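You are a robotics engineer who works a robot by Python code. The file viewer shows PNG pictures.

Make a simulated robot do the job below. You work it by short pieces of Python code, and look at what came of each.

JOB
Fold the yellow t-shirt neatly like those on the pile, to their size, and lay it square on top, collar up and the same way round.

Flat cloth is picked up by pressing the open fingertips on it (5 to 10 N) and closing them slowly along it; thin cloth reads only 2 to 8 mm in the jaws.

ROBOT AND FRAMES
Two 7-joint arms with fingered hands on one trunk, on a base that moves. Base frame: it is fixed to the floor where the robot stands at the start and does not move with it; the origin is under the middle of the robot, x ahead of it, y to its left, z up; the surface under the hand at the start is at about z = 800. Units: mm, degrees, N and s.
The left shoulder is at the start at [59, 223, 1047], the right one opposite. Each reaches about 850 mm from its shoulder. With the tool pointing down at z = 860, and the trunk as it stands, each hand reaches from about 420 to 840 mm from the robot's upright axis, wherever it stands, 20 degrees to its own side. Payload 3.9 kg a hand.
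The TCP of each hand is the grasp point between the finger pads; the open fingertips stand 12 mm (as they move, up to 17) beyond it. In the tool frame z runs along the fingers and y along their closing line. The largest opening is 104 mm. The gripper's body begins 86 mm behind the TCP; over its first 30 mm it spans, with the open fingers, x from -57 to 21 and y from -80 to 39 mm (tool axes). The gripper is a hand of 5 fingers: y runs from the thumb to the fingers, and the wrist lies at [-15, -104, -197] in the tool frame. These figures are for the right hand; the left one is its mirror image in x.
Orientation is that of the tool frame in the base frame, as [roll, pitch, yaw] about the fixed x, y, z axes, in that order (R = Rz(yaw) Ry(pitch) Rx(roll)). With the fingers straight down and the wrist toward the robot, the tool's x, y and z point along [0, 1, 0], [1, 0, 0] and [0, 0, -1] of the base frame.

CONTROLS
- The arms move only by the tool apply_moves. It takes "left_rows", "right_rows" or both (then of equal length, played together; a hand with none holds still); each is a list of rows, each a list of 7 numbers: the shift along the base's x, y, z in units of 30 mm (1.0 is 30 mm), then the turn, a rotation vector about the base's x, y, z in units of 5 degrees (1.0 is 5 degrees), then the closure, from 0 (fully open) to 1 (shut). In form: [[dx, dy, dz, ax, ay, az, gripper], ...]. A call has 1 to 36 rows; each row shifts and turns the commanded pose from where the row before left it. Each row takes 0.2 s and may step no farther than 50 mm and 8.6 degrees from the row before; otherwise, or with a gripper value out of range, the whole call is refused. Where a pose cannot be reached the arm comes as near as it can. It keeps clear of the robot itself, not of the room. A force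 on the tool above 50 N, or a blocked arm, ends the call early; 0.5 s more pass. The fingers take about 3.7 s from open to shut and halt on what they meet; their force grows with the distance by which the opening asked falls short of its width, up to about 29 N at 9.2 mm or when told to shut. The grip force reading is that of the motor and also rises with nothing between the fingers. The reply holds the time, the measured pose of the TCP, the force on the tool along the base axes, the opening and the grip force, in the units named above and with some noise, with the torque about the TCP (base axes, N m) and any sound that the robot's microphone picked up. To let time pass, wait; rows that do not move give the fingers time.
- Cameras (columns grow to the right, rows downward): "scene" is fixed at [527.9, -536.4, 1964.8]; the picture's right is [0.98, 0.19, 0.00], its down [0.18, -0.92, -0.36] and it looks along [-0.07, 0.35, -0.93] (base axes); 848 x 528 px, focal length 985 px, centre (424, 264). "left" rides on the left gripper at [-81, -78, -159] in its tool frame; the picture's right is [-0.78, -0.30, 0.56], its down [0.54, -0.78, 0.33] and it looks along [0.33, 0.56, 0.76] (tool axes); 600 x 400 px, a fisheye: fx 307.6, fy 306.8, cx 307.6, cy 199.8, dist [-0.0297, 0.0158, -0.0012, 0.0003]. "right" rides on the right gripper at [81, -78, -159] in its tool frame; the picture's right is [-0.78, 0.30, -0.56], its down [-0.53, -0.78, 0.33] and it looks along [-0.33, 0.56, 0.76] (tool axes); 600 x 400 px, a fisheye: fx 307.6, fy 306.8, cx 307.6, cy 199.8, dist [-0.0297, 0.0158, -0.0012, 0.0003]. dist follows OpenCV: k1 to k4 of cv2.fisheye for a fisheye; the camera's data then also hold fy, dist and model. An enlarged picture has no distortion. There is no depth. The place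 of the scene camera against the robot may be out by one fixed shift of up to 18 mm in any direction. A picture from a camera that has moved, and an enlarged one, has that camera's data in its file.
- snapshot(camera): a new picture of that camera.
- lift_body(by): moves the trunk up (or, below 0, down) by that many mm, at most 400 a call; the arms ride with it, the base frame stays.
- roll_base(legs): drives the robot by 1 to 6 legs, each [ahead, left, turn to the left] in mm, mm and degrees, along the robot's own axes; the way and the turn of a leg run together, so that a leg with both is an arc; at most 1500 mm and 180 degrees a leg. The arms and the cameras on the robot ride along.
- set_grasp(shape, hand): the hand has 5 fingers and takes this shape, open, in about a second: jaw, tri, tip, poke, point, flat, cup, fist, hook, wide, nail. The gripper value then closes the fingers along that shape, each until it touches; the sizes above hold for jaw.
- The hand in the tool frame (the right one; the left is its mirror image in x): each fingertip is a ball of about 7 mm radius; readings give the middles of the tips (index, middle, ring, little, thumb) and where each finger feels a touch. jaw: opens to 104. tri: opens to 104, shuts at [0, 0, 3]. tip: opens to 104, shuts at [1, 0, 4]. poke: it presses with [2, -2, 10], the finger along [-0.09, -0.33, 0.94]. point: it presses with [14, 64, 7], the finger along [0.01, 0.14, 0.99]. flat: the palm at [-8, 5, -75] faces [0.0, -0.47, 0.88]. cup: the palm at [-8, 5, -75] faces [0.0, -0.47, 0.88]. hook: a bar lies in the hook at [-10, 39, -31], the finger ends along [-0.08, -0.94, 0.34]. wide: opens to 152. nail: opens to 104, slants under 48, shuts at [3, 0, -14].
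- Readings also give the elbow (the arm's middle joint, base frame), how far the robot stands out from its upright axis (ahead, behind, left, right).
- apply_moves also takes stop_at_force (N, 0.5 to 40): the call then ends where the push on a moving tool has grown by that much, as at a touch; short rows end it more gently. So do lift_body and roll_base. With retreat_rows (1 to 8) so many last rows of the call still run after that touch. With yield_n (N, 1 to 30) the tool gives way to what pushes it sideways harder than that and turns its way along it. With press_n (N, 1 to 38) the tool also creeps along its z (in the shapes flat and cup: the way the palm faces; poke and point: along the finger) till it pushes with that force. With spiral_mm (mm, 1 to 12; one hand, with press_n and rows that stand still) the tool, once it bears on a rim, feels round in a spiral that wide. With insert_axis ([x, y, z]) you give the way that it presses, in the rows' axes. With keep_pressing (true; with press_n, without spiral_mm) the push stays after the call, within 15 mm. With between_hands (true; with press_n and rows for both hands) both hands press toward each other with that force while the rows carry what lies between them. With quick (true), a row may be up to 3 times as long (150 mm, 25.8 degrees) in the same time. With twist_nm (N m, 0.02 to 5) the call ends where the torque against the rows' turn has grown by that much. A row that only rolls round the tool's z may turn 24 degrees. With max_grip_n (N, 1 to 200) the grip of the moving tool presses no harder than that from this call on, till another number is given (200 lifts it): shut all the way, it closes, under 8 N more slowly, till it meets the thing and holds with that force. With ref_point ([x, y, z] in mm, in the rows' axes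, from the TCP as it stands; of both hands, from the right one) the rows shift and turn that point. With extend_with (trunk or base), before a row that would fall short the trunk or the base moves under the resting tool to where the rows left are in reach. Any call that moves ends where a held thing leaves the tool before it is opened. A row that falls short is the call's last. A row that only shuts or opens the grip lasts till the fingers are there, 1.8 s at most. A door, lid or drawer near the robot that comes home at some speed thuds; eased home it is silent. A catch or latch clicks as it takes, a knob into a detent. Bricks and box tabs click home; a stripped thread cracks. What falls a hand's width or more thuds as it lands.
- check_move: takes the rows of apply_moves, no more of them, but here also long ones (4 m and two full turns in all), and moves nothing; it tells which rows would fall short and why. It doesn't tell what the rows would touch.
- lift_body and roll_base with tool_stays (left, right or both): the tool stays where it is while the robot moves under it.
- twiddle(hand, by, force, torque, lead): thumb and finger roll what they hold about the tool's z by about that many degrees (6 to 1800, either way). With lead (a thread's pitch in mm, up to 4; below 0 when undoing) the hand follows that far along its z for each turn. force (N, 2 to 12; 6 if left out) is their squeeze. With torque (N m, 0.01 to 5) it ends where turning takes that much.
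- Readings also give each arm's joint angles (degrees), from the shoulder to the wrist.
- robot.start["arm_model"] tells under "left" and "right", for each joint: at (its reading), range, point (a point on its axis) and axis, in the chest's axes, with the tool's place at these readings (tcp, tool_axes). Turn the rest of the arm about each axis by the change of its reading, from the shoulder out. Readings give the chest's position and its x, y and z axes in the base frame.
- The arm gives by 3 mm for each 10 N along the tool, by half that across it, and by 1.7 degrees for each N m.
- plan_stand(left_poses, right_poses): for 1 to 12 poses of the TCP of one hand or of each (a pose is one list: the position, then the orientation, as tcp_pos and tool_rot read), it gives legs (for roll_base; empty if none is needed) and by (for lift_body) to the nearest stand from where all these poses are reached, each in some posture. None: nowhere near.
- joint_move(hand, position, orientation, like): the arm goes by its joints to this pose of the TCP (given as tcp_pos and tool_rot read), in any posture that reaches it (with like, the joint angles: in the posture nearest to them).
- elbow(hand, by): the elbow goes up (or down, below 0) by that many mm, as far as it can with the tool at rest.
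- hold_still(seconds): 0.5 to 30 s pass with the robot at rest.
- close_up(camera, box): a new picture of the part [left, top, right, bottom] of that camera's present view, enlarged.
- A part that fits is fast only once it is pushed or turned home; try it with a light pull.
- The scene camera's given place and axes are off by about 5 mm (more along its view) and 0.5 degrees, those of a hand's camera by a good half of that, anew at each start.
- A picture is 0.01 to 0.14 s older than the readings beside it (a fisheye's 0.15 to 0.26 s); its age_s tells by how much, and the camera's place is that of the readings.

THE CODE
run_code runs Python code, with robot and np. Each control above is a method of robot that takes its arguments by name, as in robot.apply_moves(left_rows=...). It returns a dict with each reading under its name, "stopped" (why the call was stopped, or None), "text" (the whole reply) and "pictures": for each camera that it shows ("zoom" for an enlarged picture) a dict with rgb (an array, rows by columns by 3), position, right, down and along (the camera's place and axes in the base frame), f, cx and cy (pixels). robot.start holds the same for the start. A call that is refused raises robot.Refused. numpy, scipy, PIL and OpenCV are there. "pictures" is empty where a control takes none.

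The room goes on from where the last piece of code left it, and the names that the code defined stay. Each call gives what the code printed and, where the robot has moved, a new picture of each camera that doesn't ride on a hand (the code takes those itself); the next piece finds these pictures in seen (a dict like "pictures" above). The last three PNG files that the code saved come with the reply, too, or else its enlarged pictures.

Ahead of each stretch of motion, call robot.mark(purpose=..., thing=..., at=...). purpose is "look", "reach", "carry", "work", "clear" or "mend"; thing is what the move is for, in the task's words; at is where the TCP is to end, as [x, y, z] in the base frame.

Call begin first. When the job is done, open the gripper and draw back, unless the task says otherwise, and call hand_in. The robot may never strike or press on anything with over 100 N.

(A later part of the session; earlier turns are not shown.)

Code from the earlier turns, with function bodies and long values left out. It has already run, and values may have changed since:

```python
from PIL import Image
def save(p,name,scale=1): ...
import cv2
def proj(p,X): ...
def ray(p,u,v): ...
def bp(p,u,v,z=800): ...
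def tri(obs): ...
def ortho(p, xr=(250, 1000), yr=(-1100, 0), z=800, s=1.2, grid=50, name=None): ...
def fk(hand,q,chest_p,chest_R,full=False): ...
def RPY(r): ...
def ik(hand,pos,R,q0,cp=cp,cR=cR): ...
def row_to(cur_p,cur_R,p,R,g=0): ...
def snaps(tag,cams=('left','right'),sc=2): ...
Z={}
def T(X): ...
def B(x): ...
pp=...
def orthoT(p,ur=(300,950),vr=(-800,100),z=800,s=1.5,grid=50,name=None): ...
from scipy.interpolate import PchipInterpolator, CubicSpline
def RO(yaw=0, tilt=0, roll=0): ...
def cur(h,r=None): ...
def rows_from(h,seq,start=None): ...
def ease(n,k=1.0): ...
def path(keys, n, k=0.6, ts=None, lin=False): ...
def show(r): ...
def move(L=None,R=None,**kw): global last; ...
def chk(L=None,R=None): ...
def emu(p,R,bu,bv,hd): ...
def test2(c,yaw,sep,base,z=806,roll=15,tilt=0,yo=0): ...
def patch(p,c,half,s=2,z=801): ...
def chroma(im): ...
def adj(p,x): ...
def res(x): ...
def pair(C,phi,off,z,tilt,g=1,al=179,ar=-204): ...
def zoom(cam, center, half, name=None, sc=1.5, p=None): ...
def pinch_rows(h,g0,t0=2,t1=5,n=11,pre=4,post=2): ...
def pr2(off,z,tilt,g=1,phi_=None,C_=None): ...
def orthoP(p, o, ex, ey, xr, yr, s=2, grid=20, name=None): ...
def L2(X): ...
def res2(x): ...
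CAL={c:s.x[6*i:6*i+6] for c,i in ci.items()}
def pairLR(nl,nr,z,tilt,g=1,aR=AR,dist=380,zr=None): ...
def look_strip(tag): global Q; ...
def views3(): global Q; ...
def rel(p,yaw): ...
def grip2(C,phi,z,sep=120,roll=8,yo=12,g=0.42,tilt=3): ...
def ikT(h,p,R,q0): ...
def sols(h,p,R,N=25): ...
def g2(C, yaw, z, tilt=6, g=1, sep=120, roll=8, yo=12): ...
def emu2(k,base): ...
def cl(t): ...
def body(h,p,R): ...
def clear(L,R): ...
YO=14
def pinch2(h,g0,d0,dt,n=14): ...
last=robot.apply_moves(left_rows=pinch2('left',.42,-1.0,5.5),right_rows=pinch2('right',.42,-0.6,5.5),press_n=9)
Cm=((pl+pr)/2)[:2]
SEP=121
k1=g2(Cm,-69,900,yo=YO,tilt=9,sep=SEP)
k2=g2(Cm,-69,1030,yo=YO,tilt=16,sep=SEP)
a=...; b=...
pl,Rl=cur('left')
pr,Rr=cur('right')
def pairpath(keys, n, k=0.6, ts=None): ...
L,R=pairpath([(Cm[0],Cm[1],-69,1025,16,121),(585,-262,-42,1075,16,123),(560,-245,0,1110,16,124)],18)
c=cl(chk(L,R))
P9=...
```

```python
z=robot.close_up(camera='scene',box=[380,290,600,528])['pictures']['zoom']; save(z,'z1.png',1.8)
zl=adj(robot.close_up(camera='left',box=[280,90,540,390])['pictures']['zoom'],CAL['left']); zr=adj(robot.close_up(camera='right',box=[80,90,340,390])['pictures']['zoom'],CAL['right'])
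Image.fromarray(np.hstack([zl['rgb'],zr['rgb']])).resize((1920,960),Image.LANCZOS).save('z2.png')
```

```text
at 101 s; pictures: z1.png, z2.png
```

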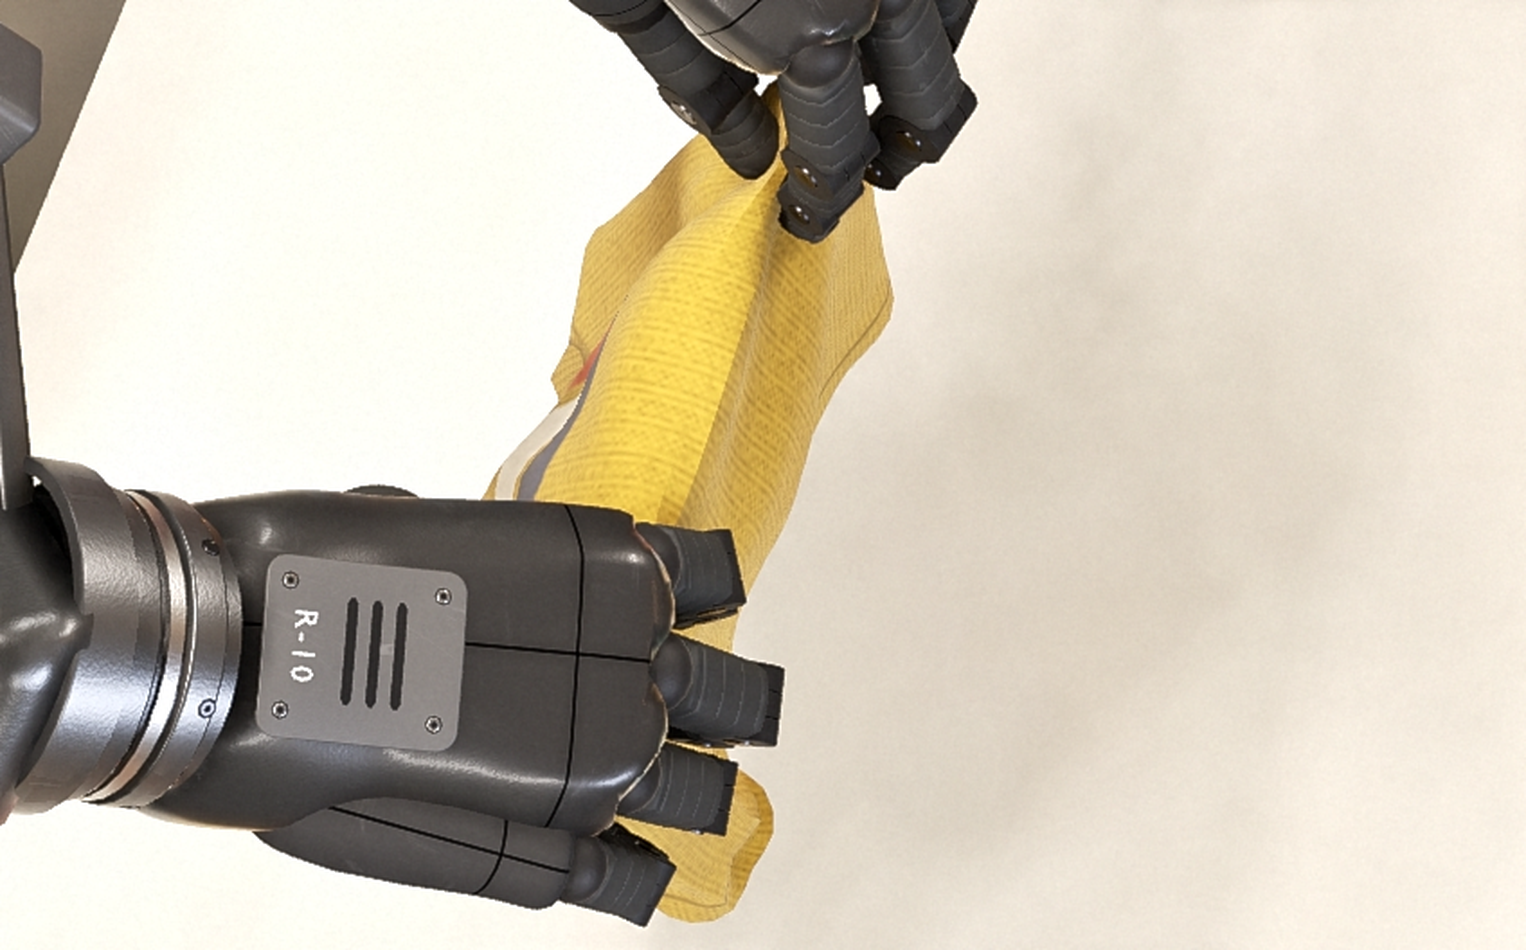

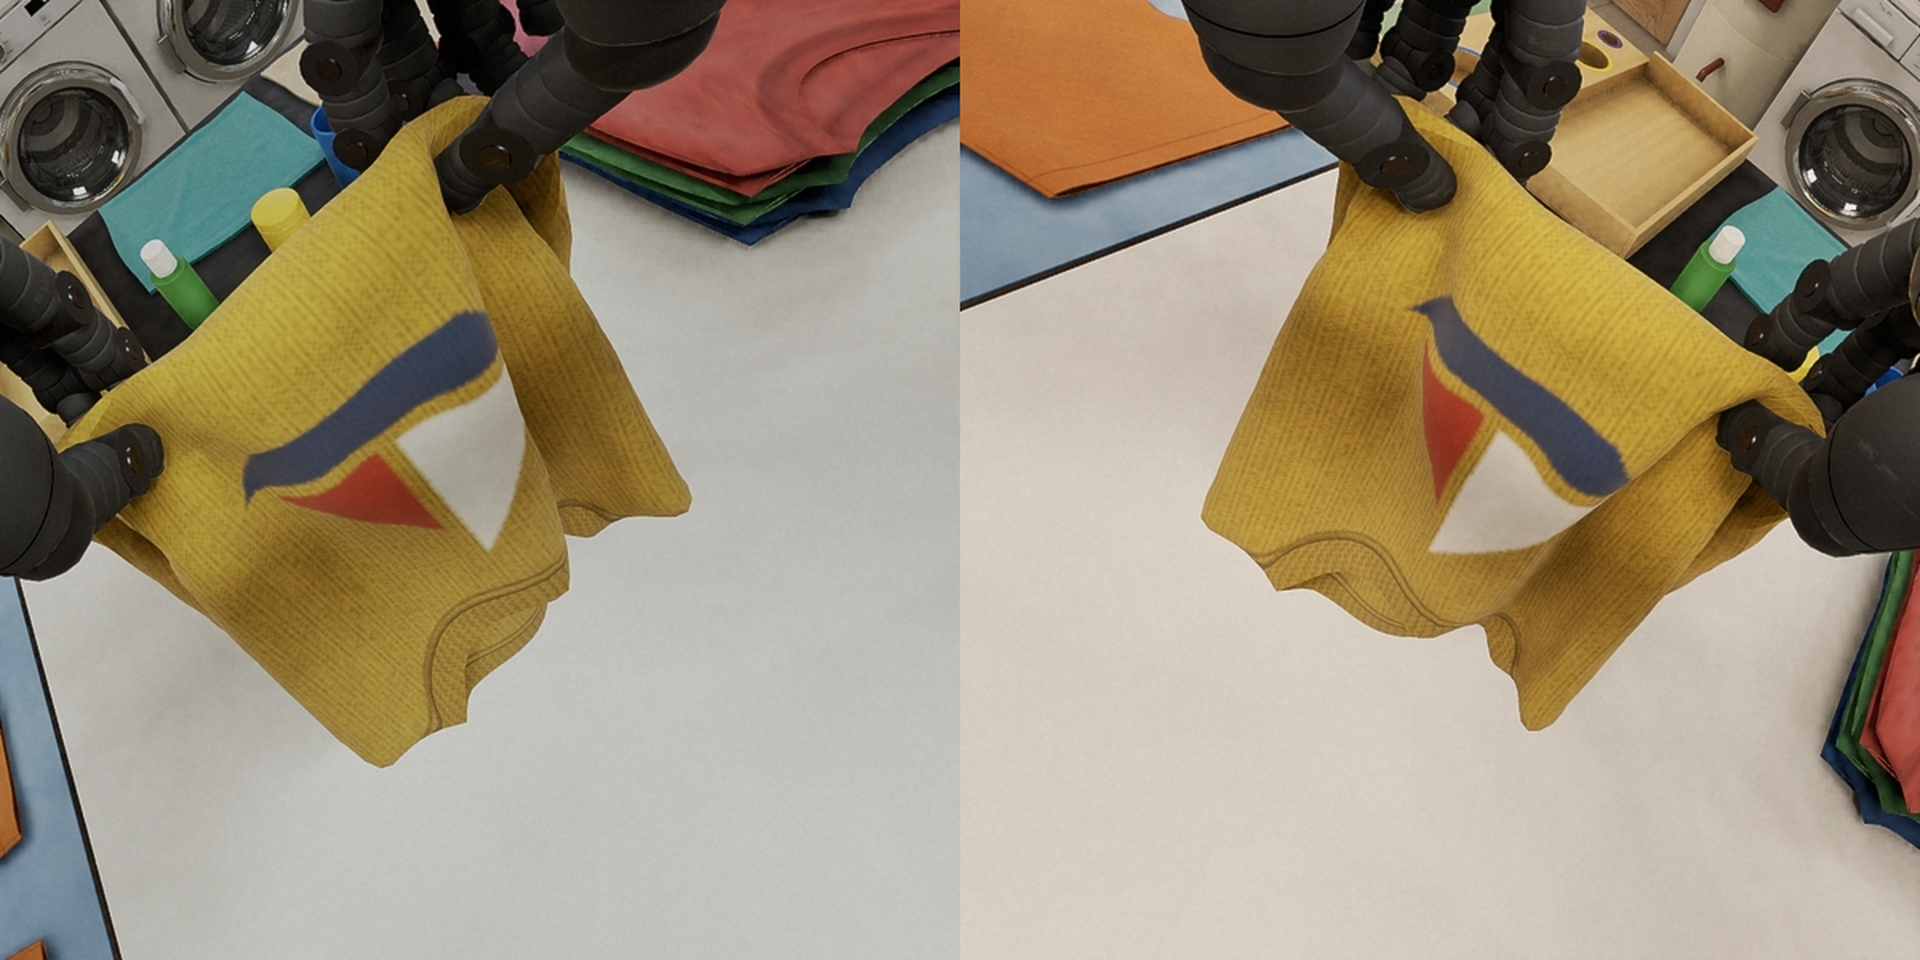

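```python
mid=(cur('left')[0]+cur('right')[0])/2; print(mid)
for nm,a,b in (('shoulderL',(382,767),(1203-960,517)),('shoulderR',(690,505),(1536-960,729)),('boat_top',(488,550),(1429-960,552)),('collarL',(466,721),(1277-960,589)),('collarR',(585,536),(1515-960,681)),('keelL',(247,503),(1410-960,309))):
    X,e=tri([(zl,a[0]/1.6,a[1]/1.6),(zr,b[0]/1.6,b[1]/1.6)]); print(nm,(T(X)-mid).round(1),e)
zs=adj(z,CAL['scene'])
for nm,uv in (('hemL',(893,300)),('hem mid',(800,470)),('hemR',(770,815)),('hemR2',(700,920)),('collarL',(552,380)),('shoulderL',(590,235))):
    print(nm,(T(bp(zs,uv[0]/1.8,uv[1]/1.8,915))-mid).round())
print(T(list(last['robot x, y, heading'][:2])+[0]),last['robot x, y, heading'])
last=robot.roll_base(legs=[[58,-368,0]]); show(last); print(T(list(last['robot x, y, heading'][:2])+[0]),last['robot x, y, heading'])
P10=snaps('10')
```

```text
[ 560.0058149  -245.34210763 1110.05      ]
shoulderL [ -49.5   74.8 -176.9] [1.1, 1.1]
shoulderR [ -42.6  -76.5 -172.6] [1.2, 1.2]
boat_top [ -41.2   -3.7 -100.4] [0.5, 0.5]
collarL [ -48.9   39.6 -196.9] [1.0, 1.0]
collarR [  14.7  -72.9 -315.8] [0.2, 0.2]
keelL [-16.9  43.1 -36.2] [0.7, 0.7]
hemL [  37.   89. -195.]
hem mid [  28.   35. -195.]
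hemR [  48.  -55. -195.]
hemR2 [  39.  -87. -195.]
collarL [ -44.   37. -195.]
shoulderL [ -48.   79. -195.]
[   2.19487114 -236.85367327    0.        ] [-31.2, -234.8, -8.1]
t 103.7 stopped None
left T [ 619.1 -554.6 1109.7] rot [164.1, 5.1, 66.4] F [ 0.  -0.3 -0.2] M [ 0.   -0.01 -0.02] w 1.5 gf 28.6
   tips [[-7.4, 13.8, 5.5], [10.7, 11.6, 5.1], [28.0, 3.2, -0.2], [41.3, 3.7, -12.0], [-2.6, -3.2, 0.9]] q [156.8, 31.3, -92.6, 92.9, 94.2, -72.4, 55.0]
right T [ 618.4 -678.8 1109.5] rot [164.3, -5.8, 96.8] F [-0.   0.3  0. ] M [-0.05  0.02 -0.07] w 5.5 gf 28.6
   tips [[13.2, 17.0, 5.1], [-11.0, 10.8, 3.6], [-27.0, 6.5, -0.2], [-43.2, 7.4, -12.2], [9.8, -0.4, -0.3]] q [149.3, 34.4, -82.1, 94.0, 89.2, -79.1, 53.3]
[  60.49428238 -603.1939504     0.        ] [-25.1, -605.7, -8.2]
at 106 s; pictures: scene, left_10.png, right_10.png
```

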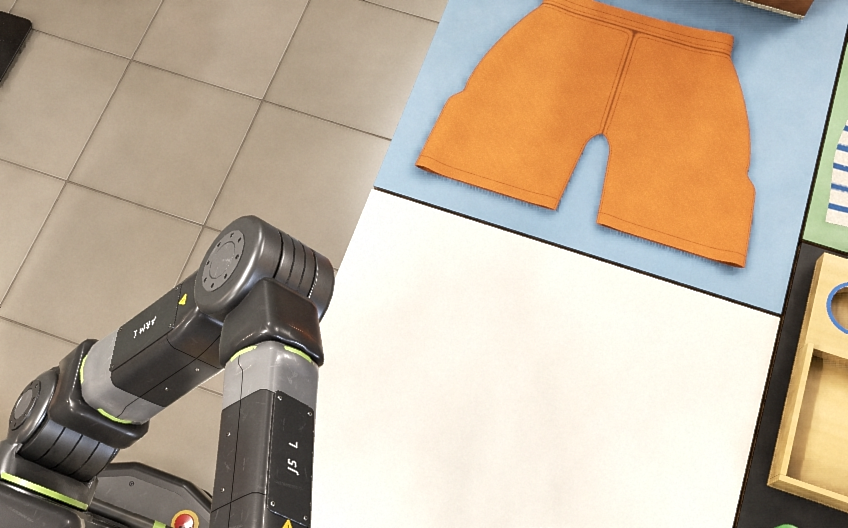

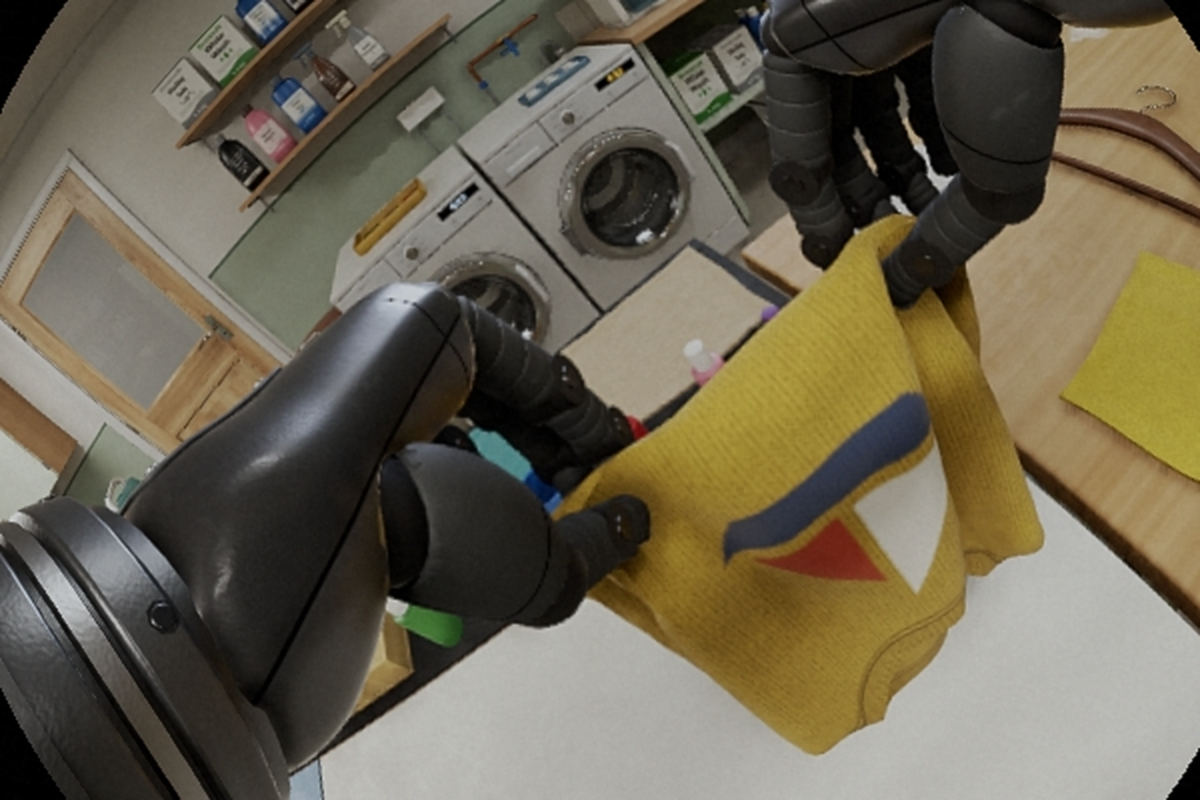

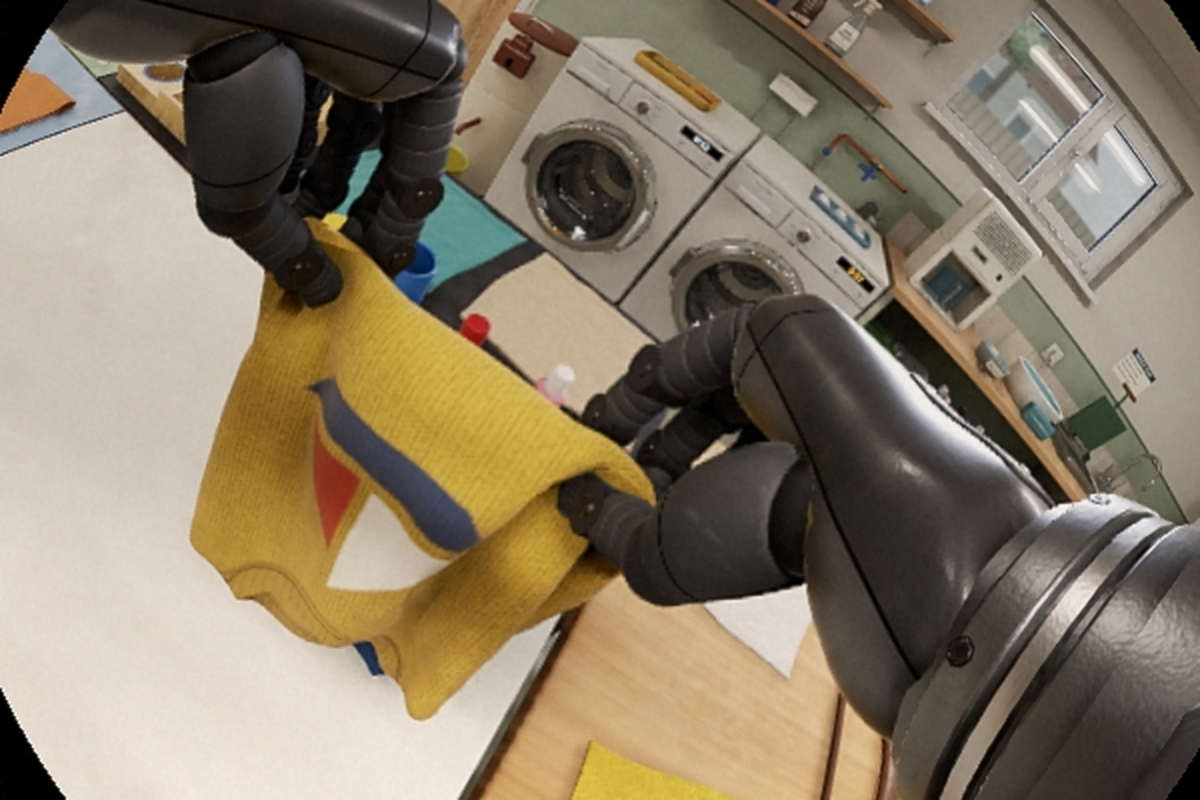

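```python
ZL=adj(Z['pl'],CAL['left']); ZR=adj(Z['pr'],CAL['right'])
PILE={}
for k,(a,b) in pp.items():
    X,e=tri([(ZL,a[0]/2,a[1]/2),(ZR,b[0]/2,b[1]/2)]); PILE[k]=T(X); print(k,T(X).round(1),e)
ims=[]
for PP in (P9,P10):
  row=[]
  for c in ('left','right'):
    p=adj(PP[c],CAL[c]); im=np.array(Image.fromarray(p['rgb']).resize((1200,800),Image.LANCZOS))
    for k,X in PILE.items():
        uv=proj(p,B(X))*2+0.5; cv2.circle(im,(int(round(uv[0])),int(round(uv[1]))),3,(0,255,255),-1)
    row.append(im)
  ims.append(np.hstack(row))
Image.fromarray(ims[0]).save('a.png'); Image.fromarray(ims[1]).save('b.png')
```

```text
FL [ 837.9 -530.   855.3] [0.9, 0.9]
FR [ 831.2 -696.4  860.2] [0.7, 0.7]
NR [ 651.4 -703.9  856.9] [0.5, 0.5]
cR [ 624.5 -665.6  852.2] [1.0, 1.0]
cL [ 629.1 -567.9  848.4] [0.5, 0.5]
NL [ 662.1 -527.2  849.1] [0.4, 0.4]
blueNL [ 646.5 -523.7  801.1] [0.4, 0.4]
bluecL [ 625.  -565.9  806.4] [0.3, 0.3]
bluecR [ 619.8 -663.5  809.2] [0.7, 0.7]
hemfar [ 773.5 -433.1  800.8] [0.7, 0.7]
redtop [ 923.4 -542.1  874.1] [1.4, 1.4]
pinktop [ 924.  -636.3  892. ] [0.3, 0.3]
purpletop [ 926.  -717.3  866.2] [0.1, 0.1]
tablecorner [ 882.1 -764.9  799.6] [0.7, 0.7]
at 106 s; pictures: none, as the robot has not moved
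```

View /workdir/runs/start0/a.png

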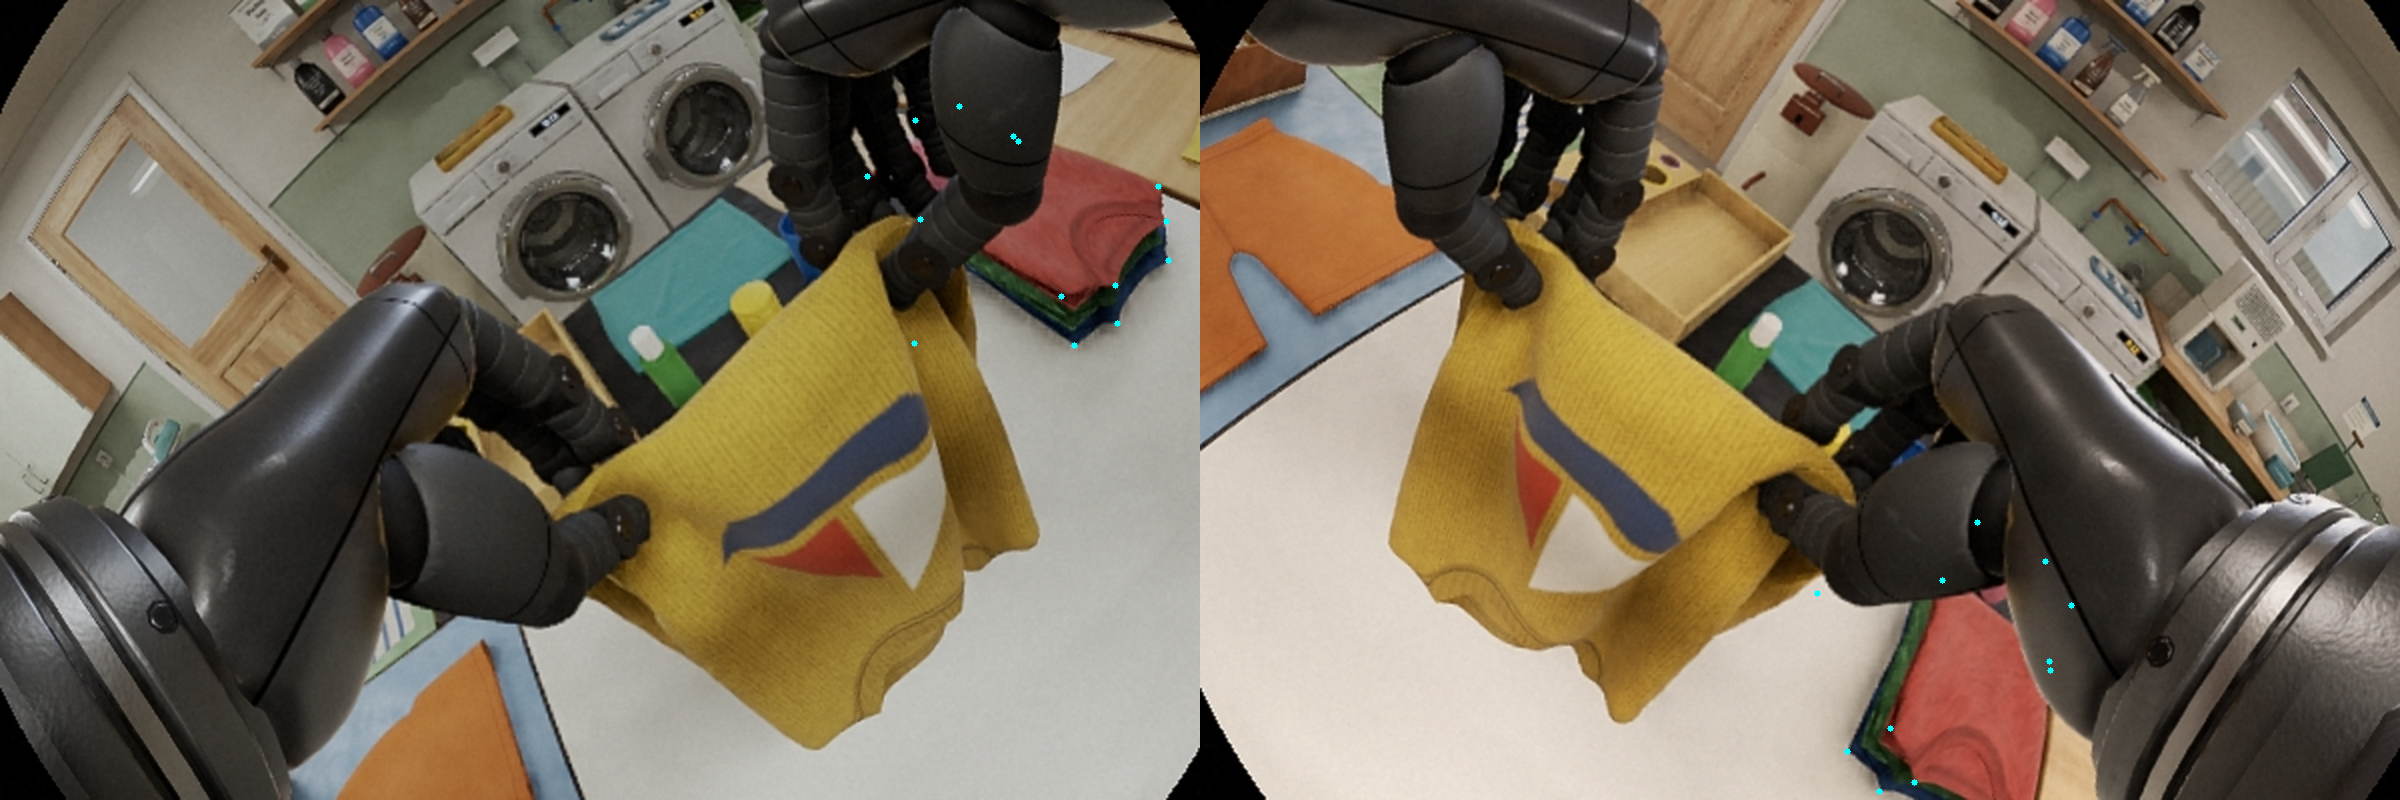

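View /workdir/runs/start0/b.png

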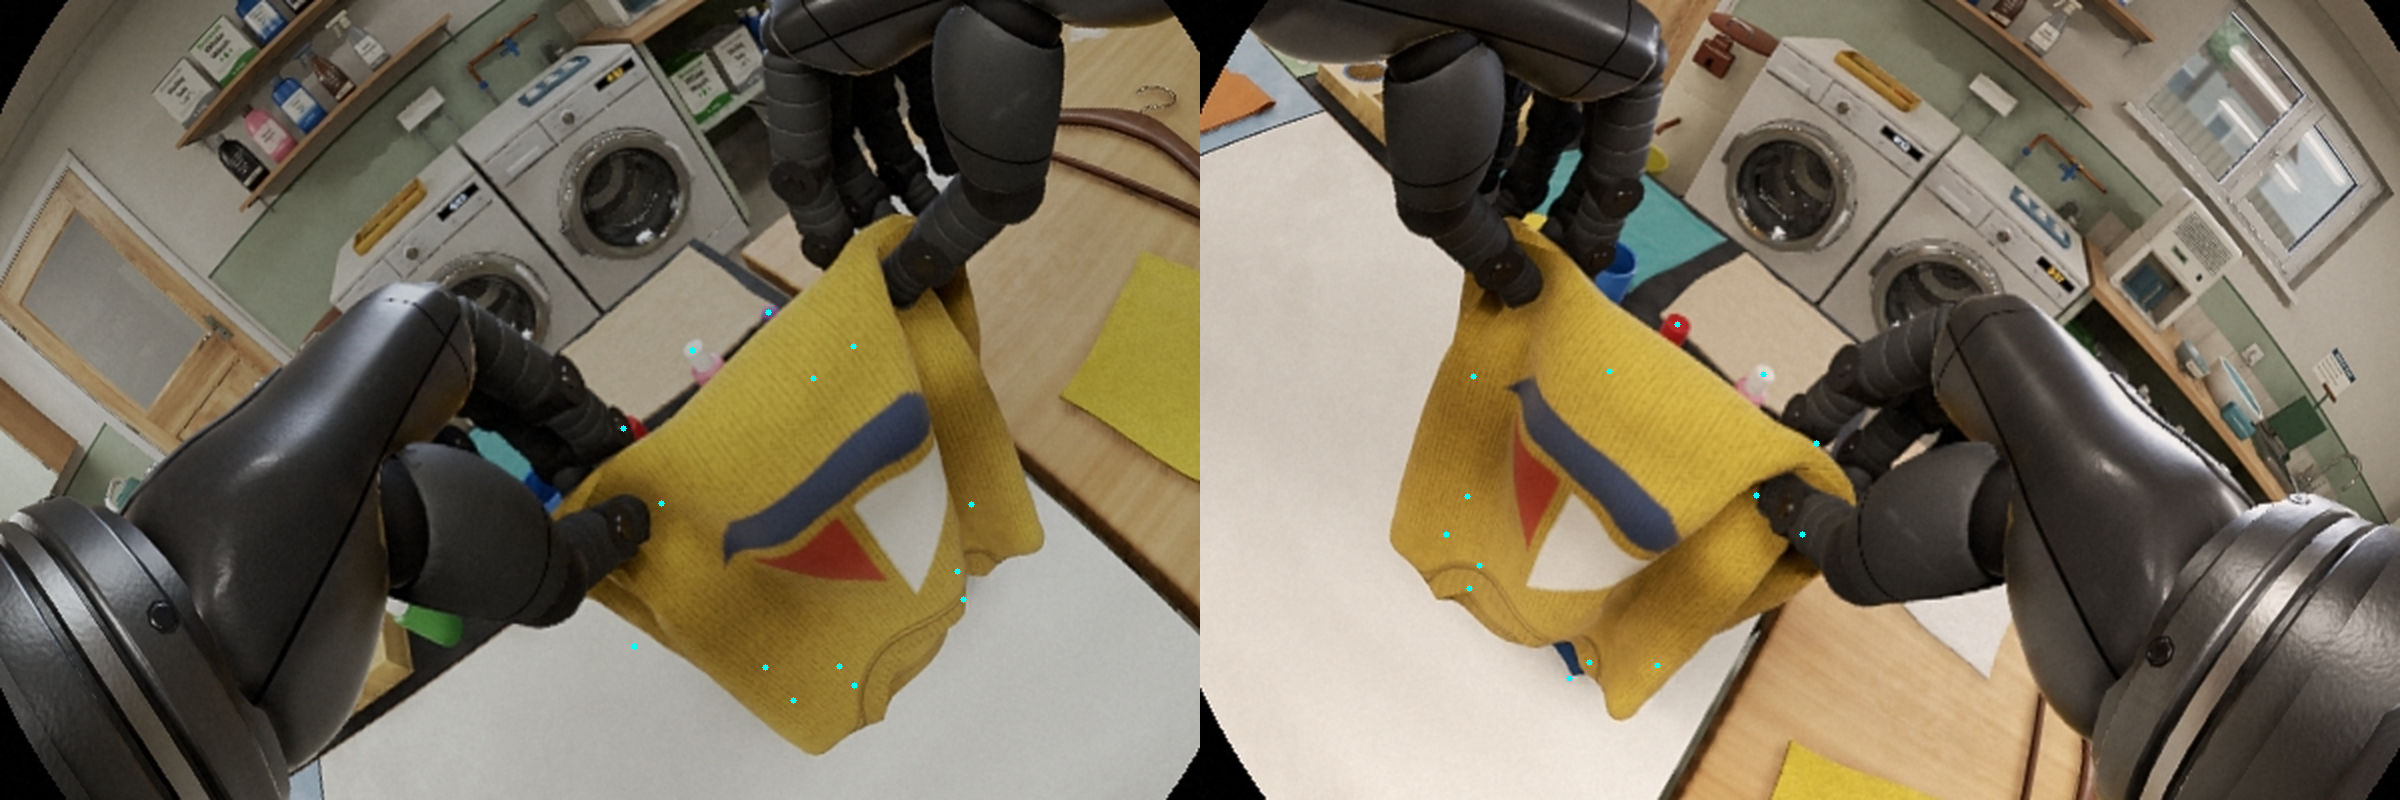

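```python
pl,Rl=cur('left'); pr,Rr=cur('right'); m=(pl+pr)/2
L,R=pairpath([(m[0],m[1],-0.2,m[2],16,124),(592,-615,-0.5,1072,15,131),(590,-615,-1,1035,12,137)],9)
ex=pairpath([(590,-615,-1,1035,12,137),(665,-615,-1,1017,10,137),(715,-615,-1,972,6,137),(770,-615,-1,917,2,137),(830,-615,-1,877,-3,137)],8)
c=cl(chk(L+ex[0],R+ex[1])); print(c)
def hv(name='z2.png'):
    global Q
    Q={c:adj(robot.snapshot(camera=c)['pictures'][c],CAL[c]) for c in ('left','right')}
    Image.fromarray(np.hstack([Q['left']['rgb'],Q['right']['rgb']])).resize((2400,800),Image.LANCZOS).save(name)
if 'every' in c:
    move(L,R); hv()
```

```text
every row is in reach
t 108.7 stopped None
left T [ 591.  -546.1 1035. ] rot [168.2, 6.7, 66.3] F [ 0.1 -2.2 -0.2] M [-0.02 -0.01 -0.01] w 1.5 gf 29.0
   tips [[-7.4, 13.8, 5.5], [10.7, 11.6, 5.1], [28.0, 3.2, -0.2], [41.3, 3.7, -12.0], [-2.6, -3.2, 0.9]] q [146.7, 37.5, -86.1, 107.2, 88.2, -75.6, 63.3]
right T [ 588.6 -682.2 1034.8] rot [168.1, -6.6, 95.8] F [-0.2  2.3 -0.5] M [-0.04 -0.04 -0.05] w 5.5 gf 28.7
   tips [[13.2, 17.0, 5.1], [-11.0, 10.8, 3.6], [-26.5, 6.0, -0.4], [-43.2, 7.4, -12.2], [9.8, -0.4, -0.3]] q [144.9, 40.0, -83.5, 108.6, 87.1, -78.2, 63.0]
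  > left joints allow a turn about the tool's z of: [140.0, -140.0]
  > right joints allow a turn about the tool's z of: [140.0, -140.0]
at 109 s; pictures: scene
```

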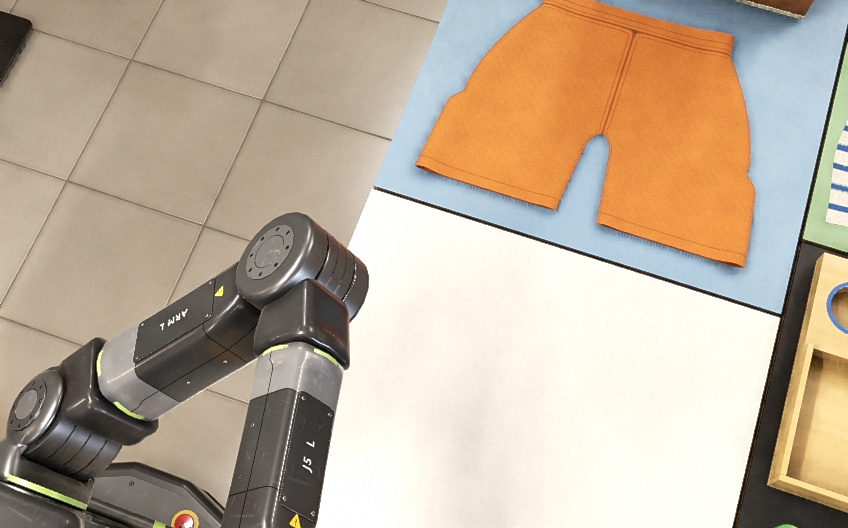

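View /workdir/runs/start0/z2.png

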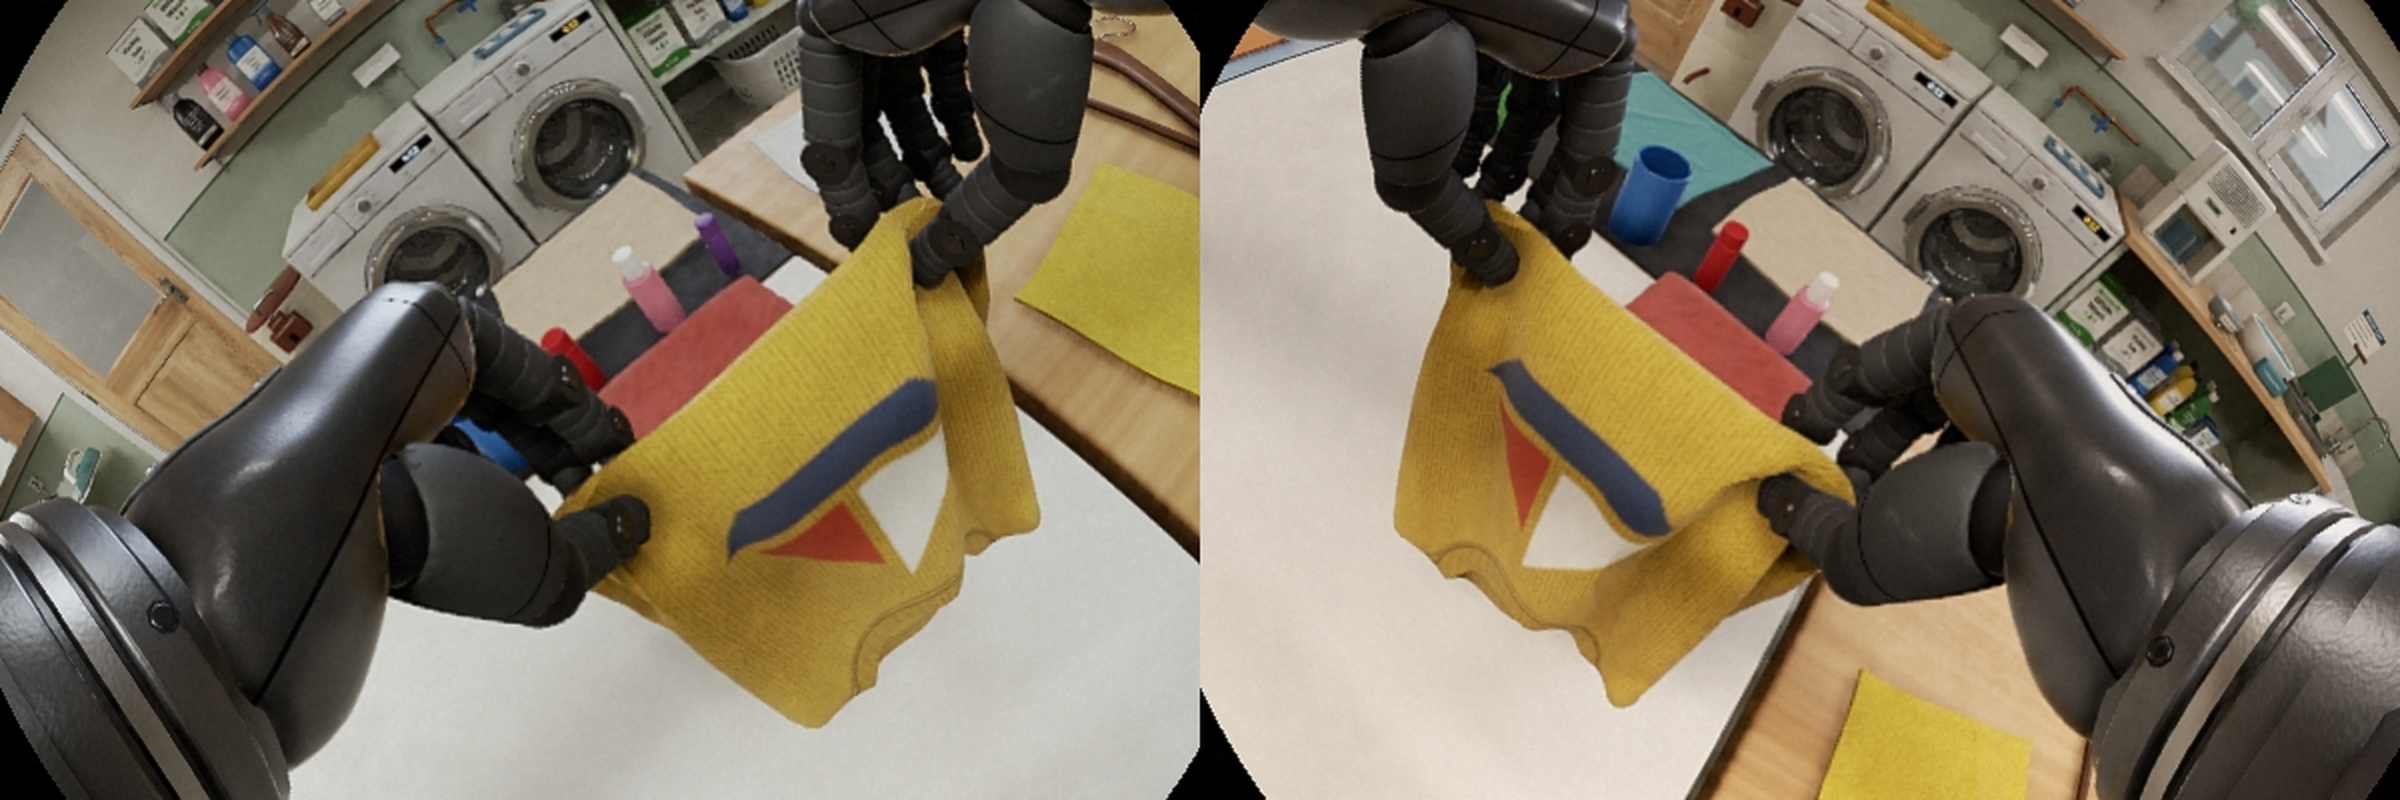

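```python
pl,Rl=cur('left'); pr,Rr=cur('right'); m=(pl+pr)/2
L,R=pairpath([(m[0],m[1],-1,m[2],12,136.3),(604,-615,-1,1018,12,136),(665,-615,-1,1008,10,136),(722,-615,-1,966,7,136)],14,k=0.4,ts=[0,.15,.55,1])
c=cl(chk(L,R)); print(c)
def hv(name='z2.png'):
    global Q
    Q={c:adj(robot.snapshot(camera=c)['pictures'][c],CAL[c]) for c in ('left','right')}
    Image.fromarray(np.hstack([Q['left']['rgb'],Q['right']['rgb']])).resize((2100,700),Image.LANCZOS).save(name)
if 'every' in c:
    move(L,R); hv('h1.png')
```

```text
every row is in reach
t 112.5 stopped None
left T [ 723.4 -546.6  964.9] rot [172.8, 7.8, 66.6] F [ 0.  -2.4  0. ] M [ 0.    0.   -0.02] w 1.5 gf 29.1
   tips [[-8.7, 14.0, 5.6], [10.1, 11.2, 5.4], [28.0, 3.2, -0.2], [41.3, 3.7, -12.0], [-2.6, -3.2, 0.9]] q [134.4, 29.1, -91.7, 83.6, 85.9, -65.6, 47.4]
right T [ 721.3 -682.8  965.6] rot [173.3, -7.7, 95.1] F [0.1 2.6 0. ] M [-0.1   0.05 -0.02] w 4.8 gf 29.3
   tips [[12.5, 15.5, 4.8], [-10.0, 9.7, 4.2], [-26.5, 6.0, -0.4], [-43.2, 7.4, -12.2], [9.8, -0.4, -0.3]] q [133.3, 31.3, -89.5, 84.7, 84.6, -68.1, 47.6]
  > left joints allow a turn about the tool's z of: [90.0, -100.0]
  > right joints allow a turn about the tool's z of: [100.0, -90.0]
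at 113 s; pictures: scene
```

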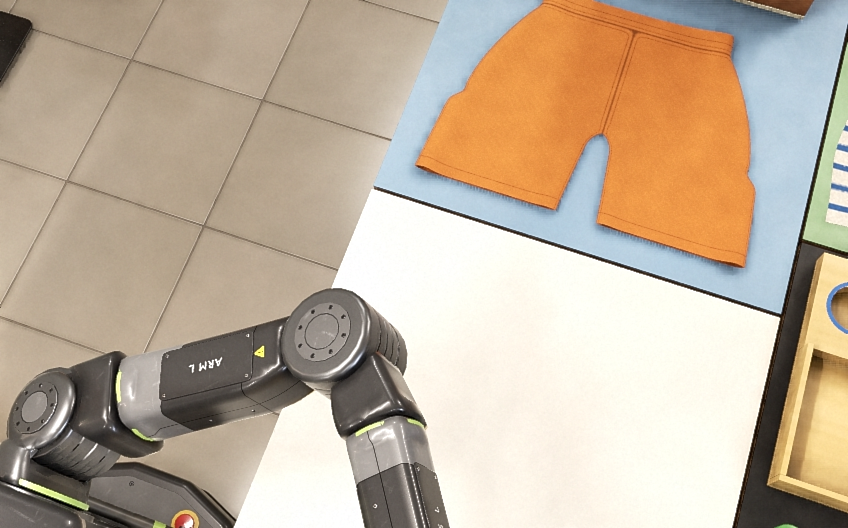

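View /workdir/runs/start0/h1.png

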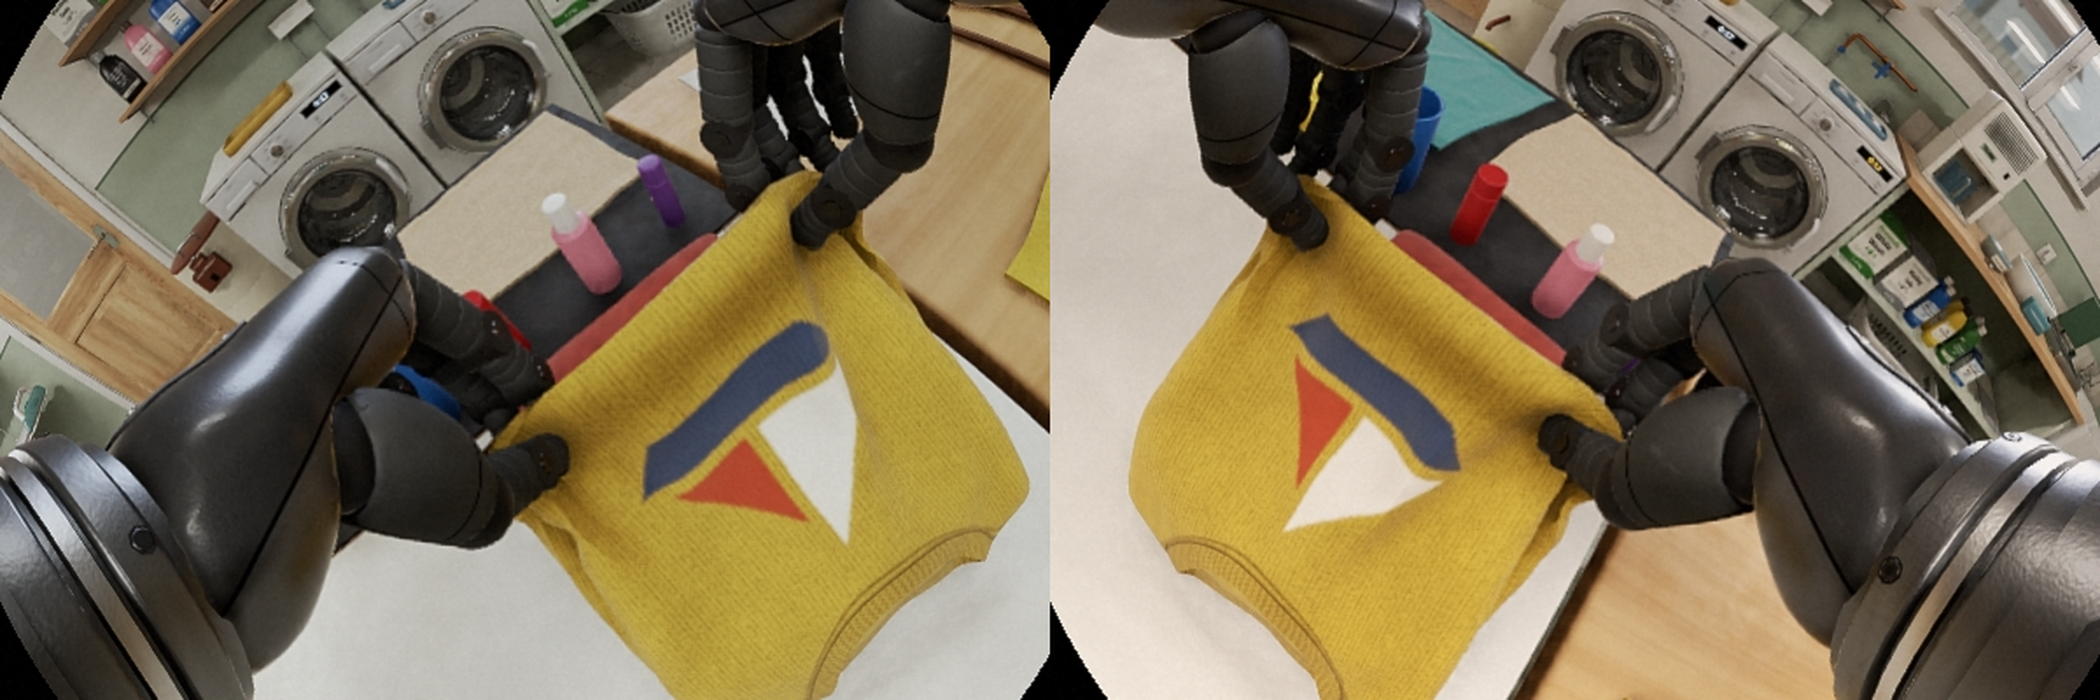

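```python
for nm,a,b in (('boat_top',(848,543),(1284,530)),('keelL',(644,500),(1290,327)),('red_top',(808,521),(1298,487))):
    X,e=tri([(Q['left'],a[0]/1.75-.2,a[1]/1.75-.2),(Q['right'],(b[0]-1050)/1.75-.2,b[1]/1.75-.2)]); print(nm,T(X).round(1),e)
for z_ in (830,850,870): print(z_,T(bp(Q['left'],985/1.75,561/1.75,z_)).round(),T(bp(Q['right'],132/1.75,571/1.75,z_)).round())
```

```text
boat_top [ 637.2 -614.5  906.6] [0.9, 0.9]
keelL [ 694.1 -566.8  937.1] [0.7, 0.7]
red_top [ 654.2 -608.3  910.3] [1.0, 1.0]
830 [ 582. -672.  830.] [ 591. -576.  830.]
850 [ 584. -666.  850.] [ 592. -580.  850.]
870 [ 587. -659.  870.] [ 594. -585.  870.]
at 113 s; pictures: none, as the robot has not moved
```

```python
pl,Rl=cur('left'); pr,Rr=cur('right'); m=(pl+pr)/2
L,R=pairpath([(m[0],m[1],-1,m[2],7,136.3),(772,-615,-1,922,3,136),(812,-615,-1,892,-2,135)],10,k=0.5)
c=cl(chk(L,R)); print(c)
if 'every' in c:
    move(L,R); hv('h1.png')
    a=orthoT(Q['left'],ur=(590,890),vr=(-760,-480),z=880,s=3,grid=20); b=orthoT(Q['right'],ur=(590,890),vr=(-760,-480),z=880,s=3,grid=20)
    Image.fromarray(np.hstack([a,b])).save('h2.png')
```

```text
every row is in reach
t 115.4 stopped None
left T [ 812.9 -548.1  893. ] rot [-178.1, 9.9, 67.8] F [ 0.  -1.5 -0.2] M [-0.06  0.01 -0.04] w 1.1 gf 29.4
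   tips [[-8.0, 13.7, 6.1], [10.1, 11.2, 5.4], [28.0, 3.1, 1.2], [41.3, 3.7, -12.0], [-1.8, -3.7, 0.9]] q [123.8, 14.3, -91.0, 49.0, 94.0, -65.4, 25.5]
right T [ 810.1 -682.9  892. ] rot [-178.1, -9.7, 93.7] F [-0.1  1.9  0.2] M [-0.06  0.03 -0.01] w 4.4 gf 28.8
   tips [[12.5, 15.5, 4.8], [-10.0, 9.7, 4.2], [-26.5, 6.0, -0.4], [-43.0, 7.1, -11.5], [9.8, -0.4, -0.3]] q [122.5, 17.5, -87.9, 52.5, 89.9, -67.0, 27.7]
  > left joints allow a turn about the tool's z of: [40.0, -50.0]
  > right joints allow a turn about the tool's z of: [60.0, -40.0]
at 115 s; pictures: scene, h2.png
```

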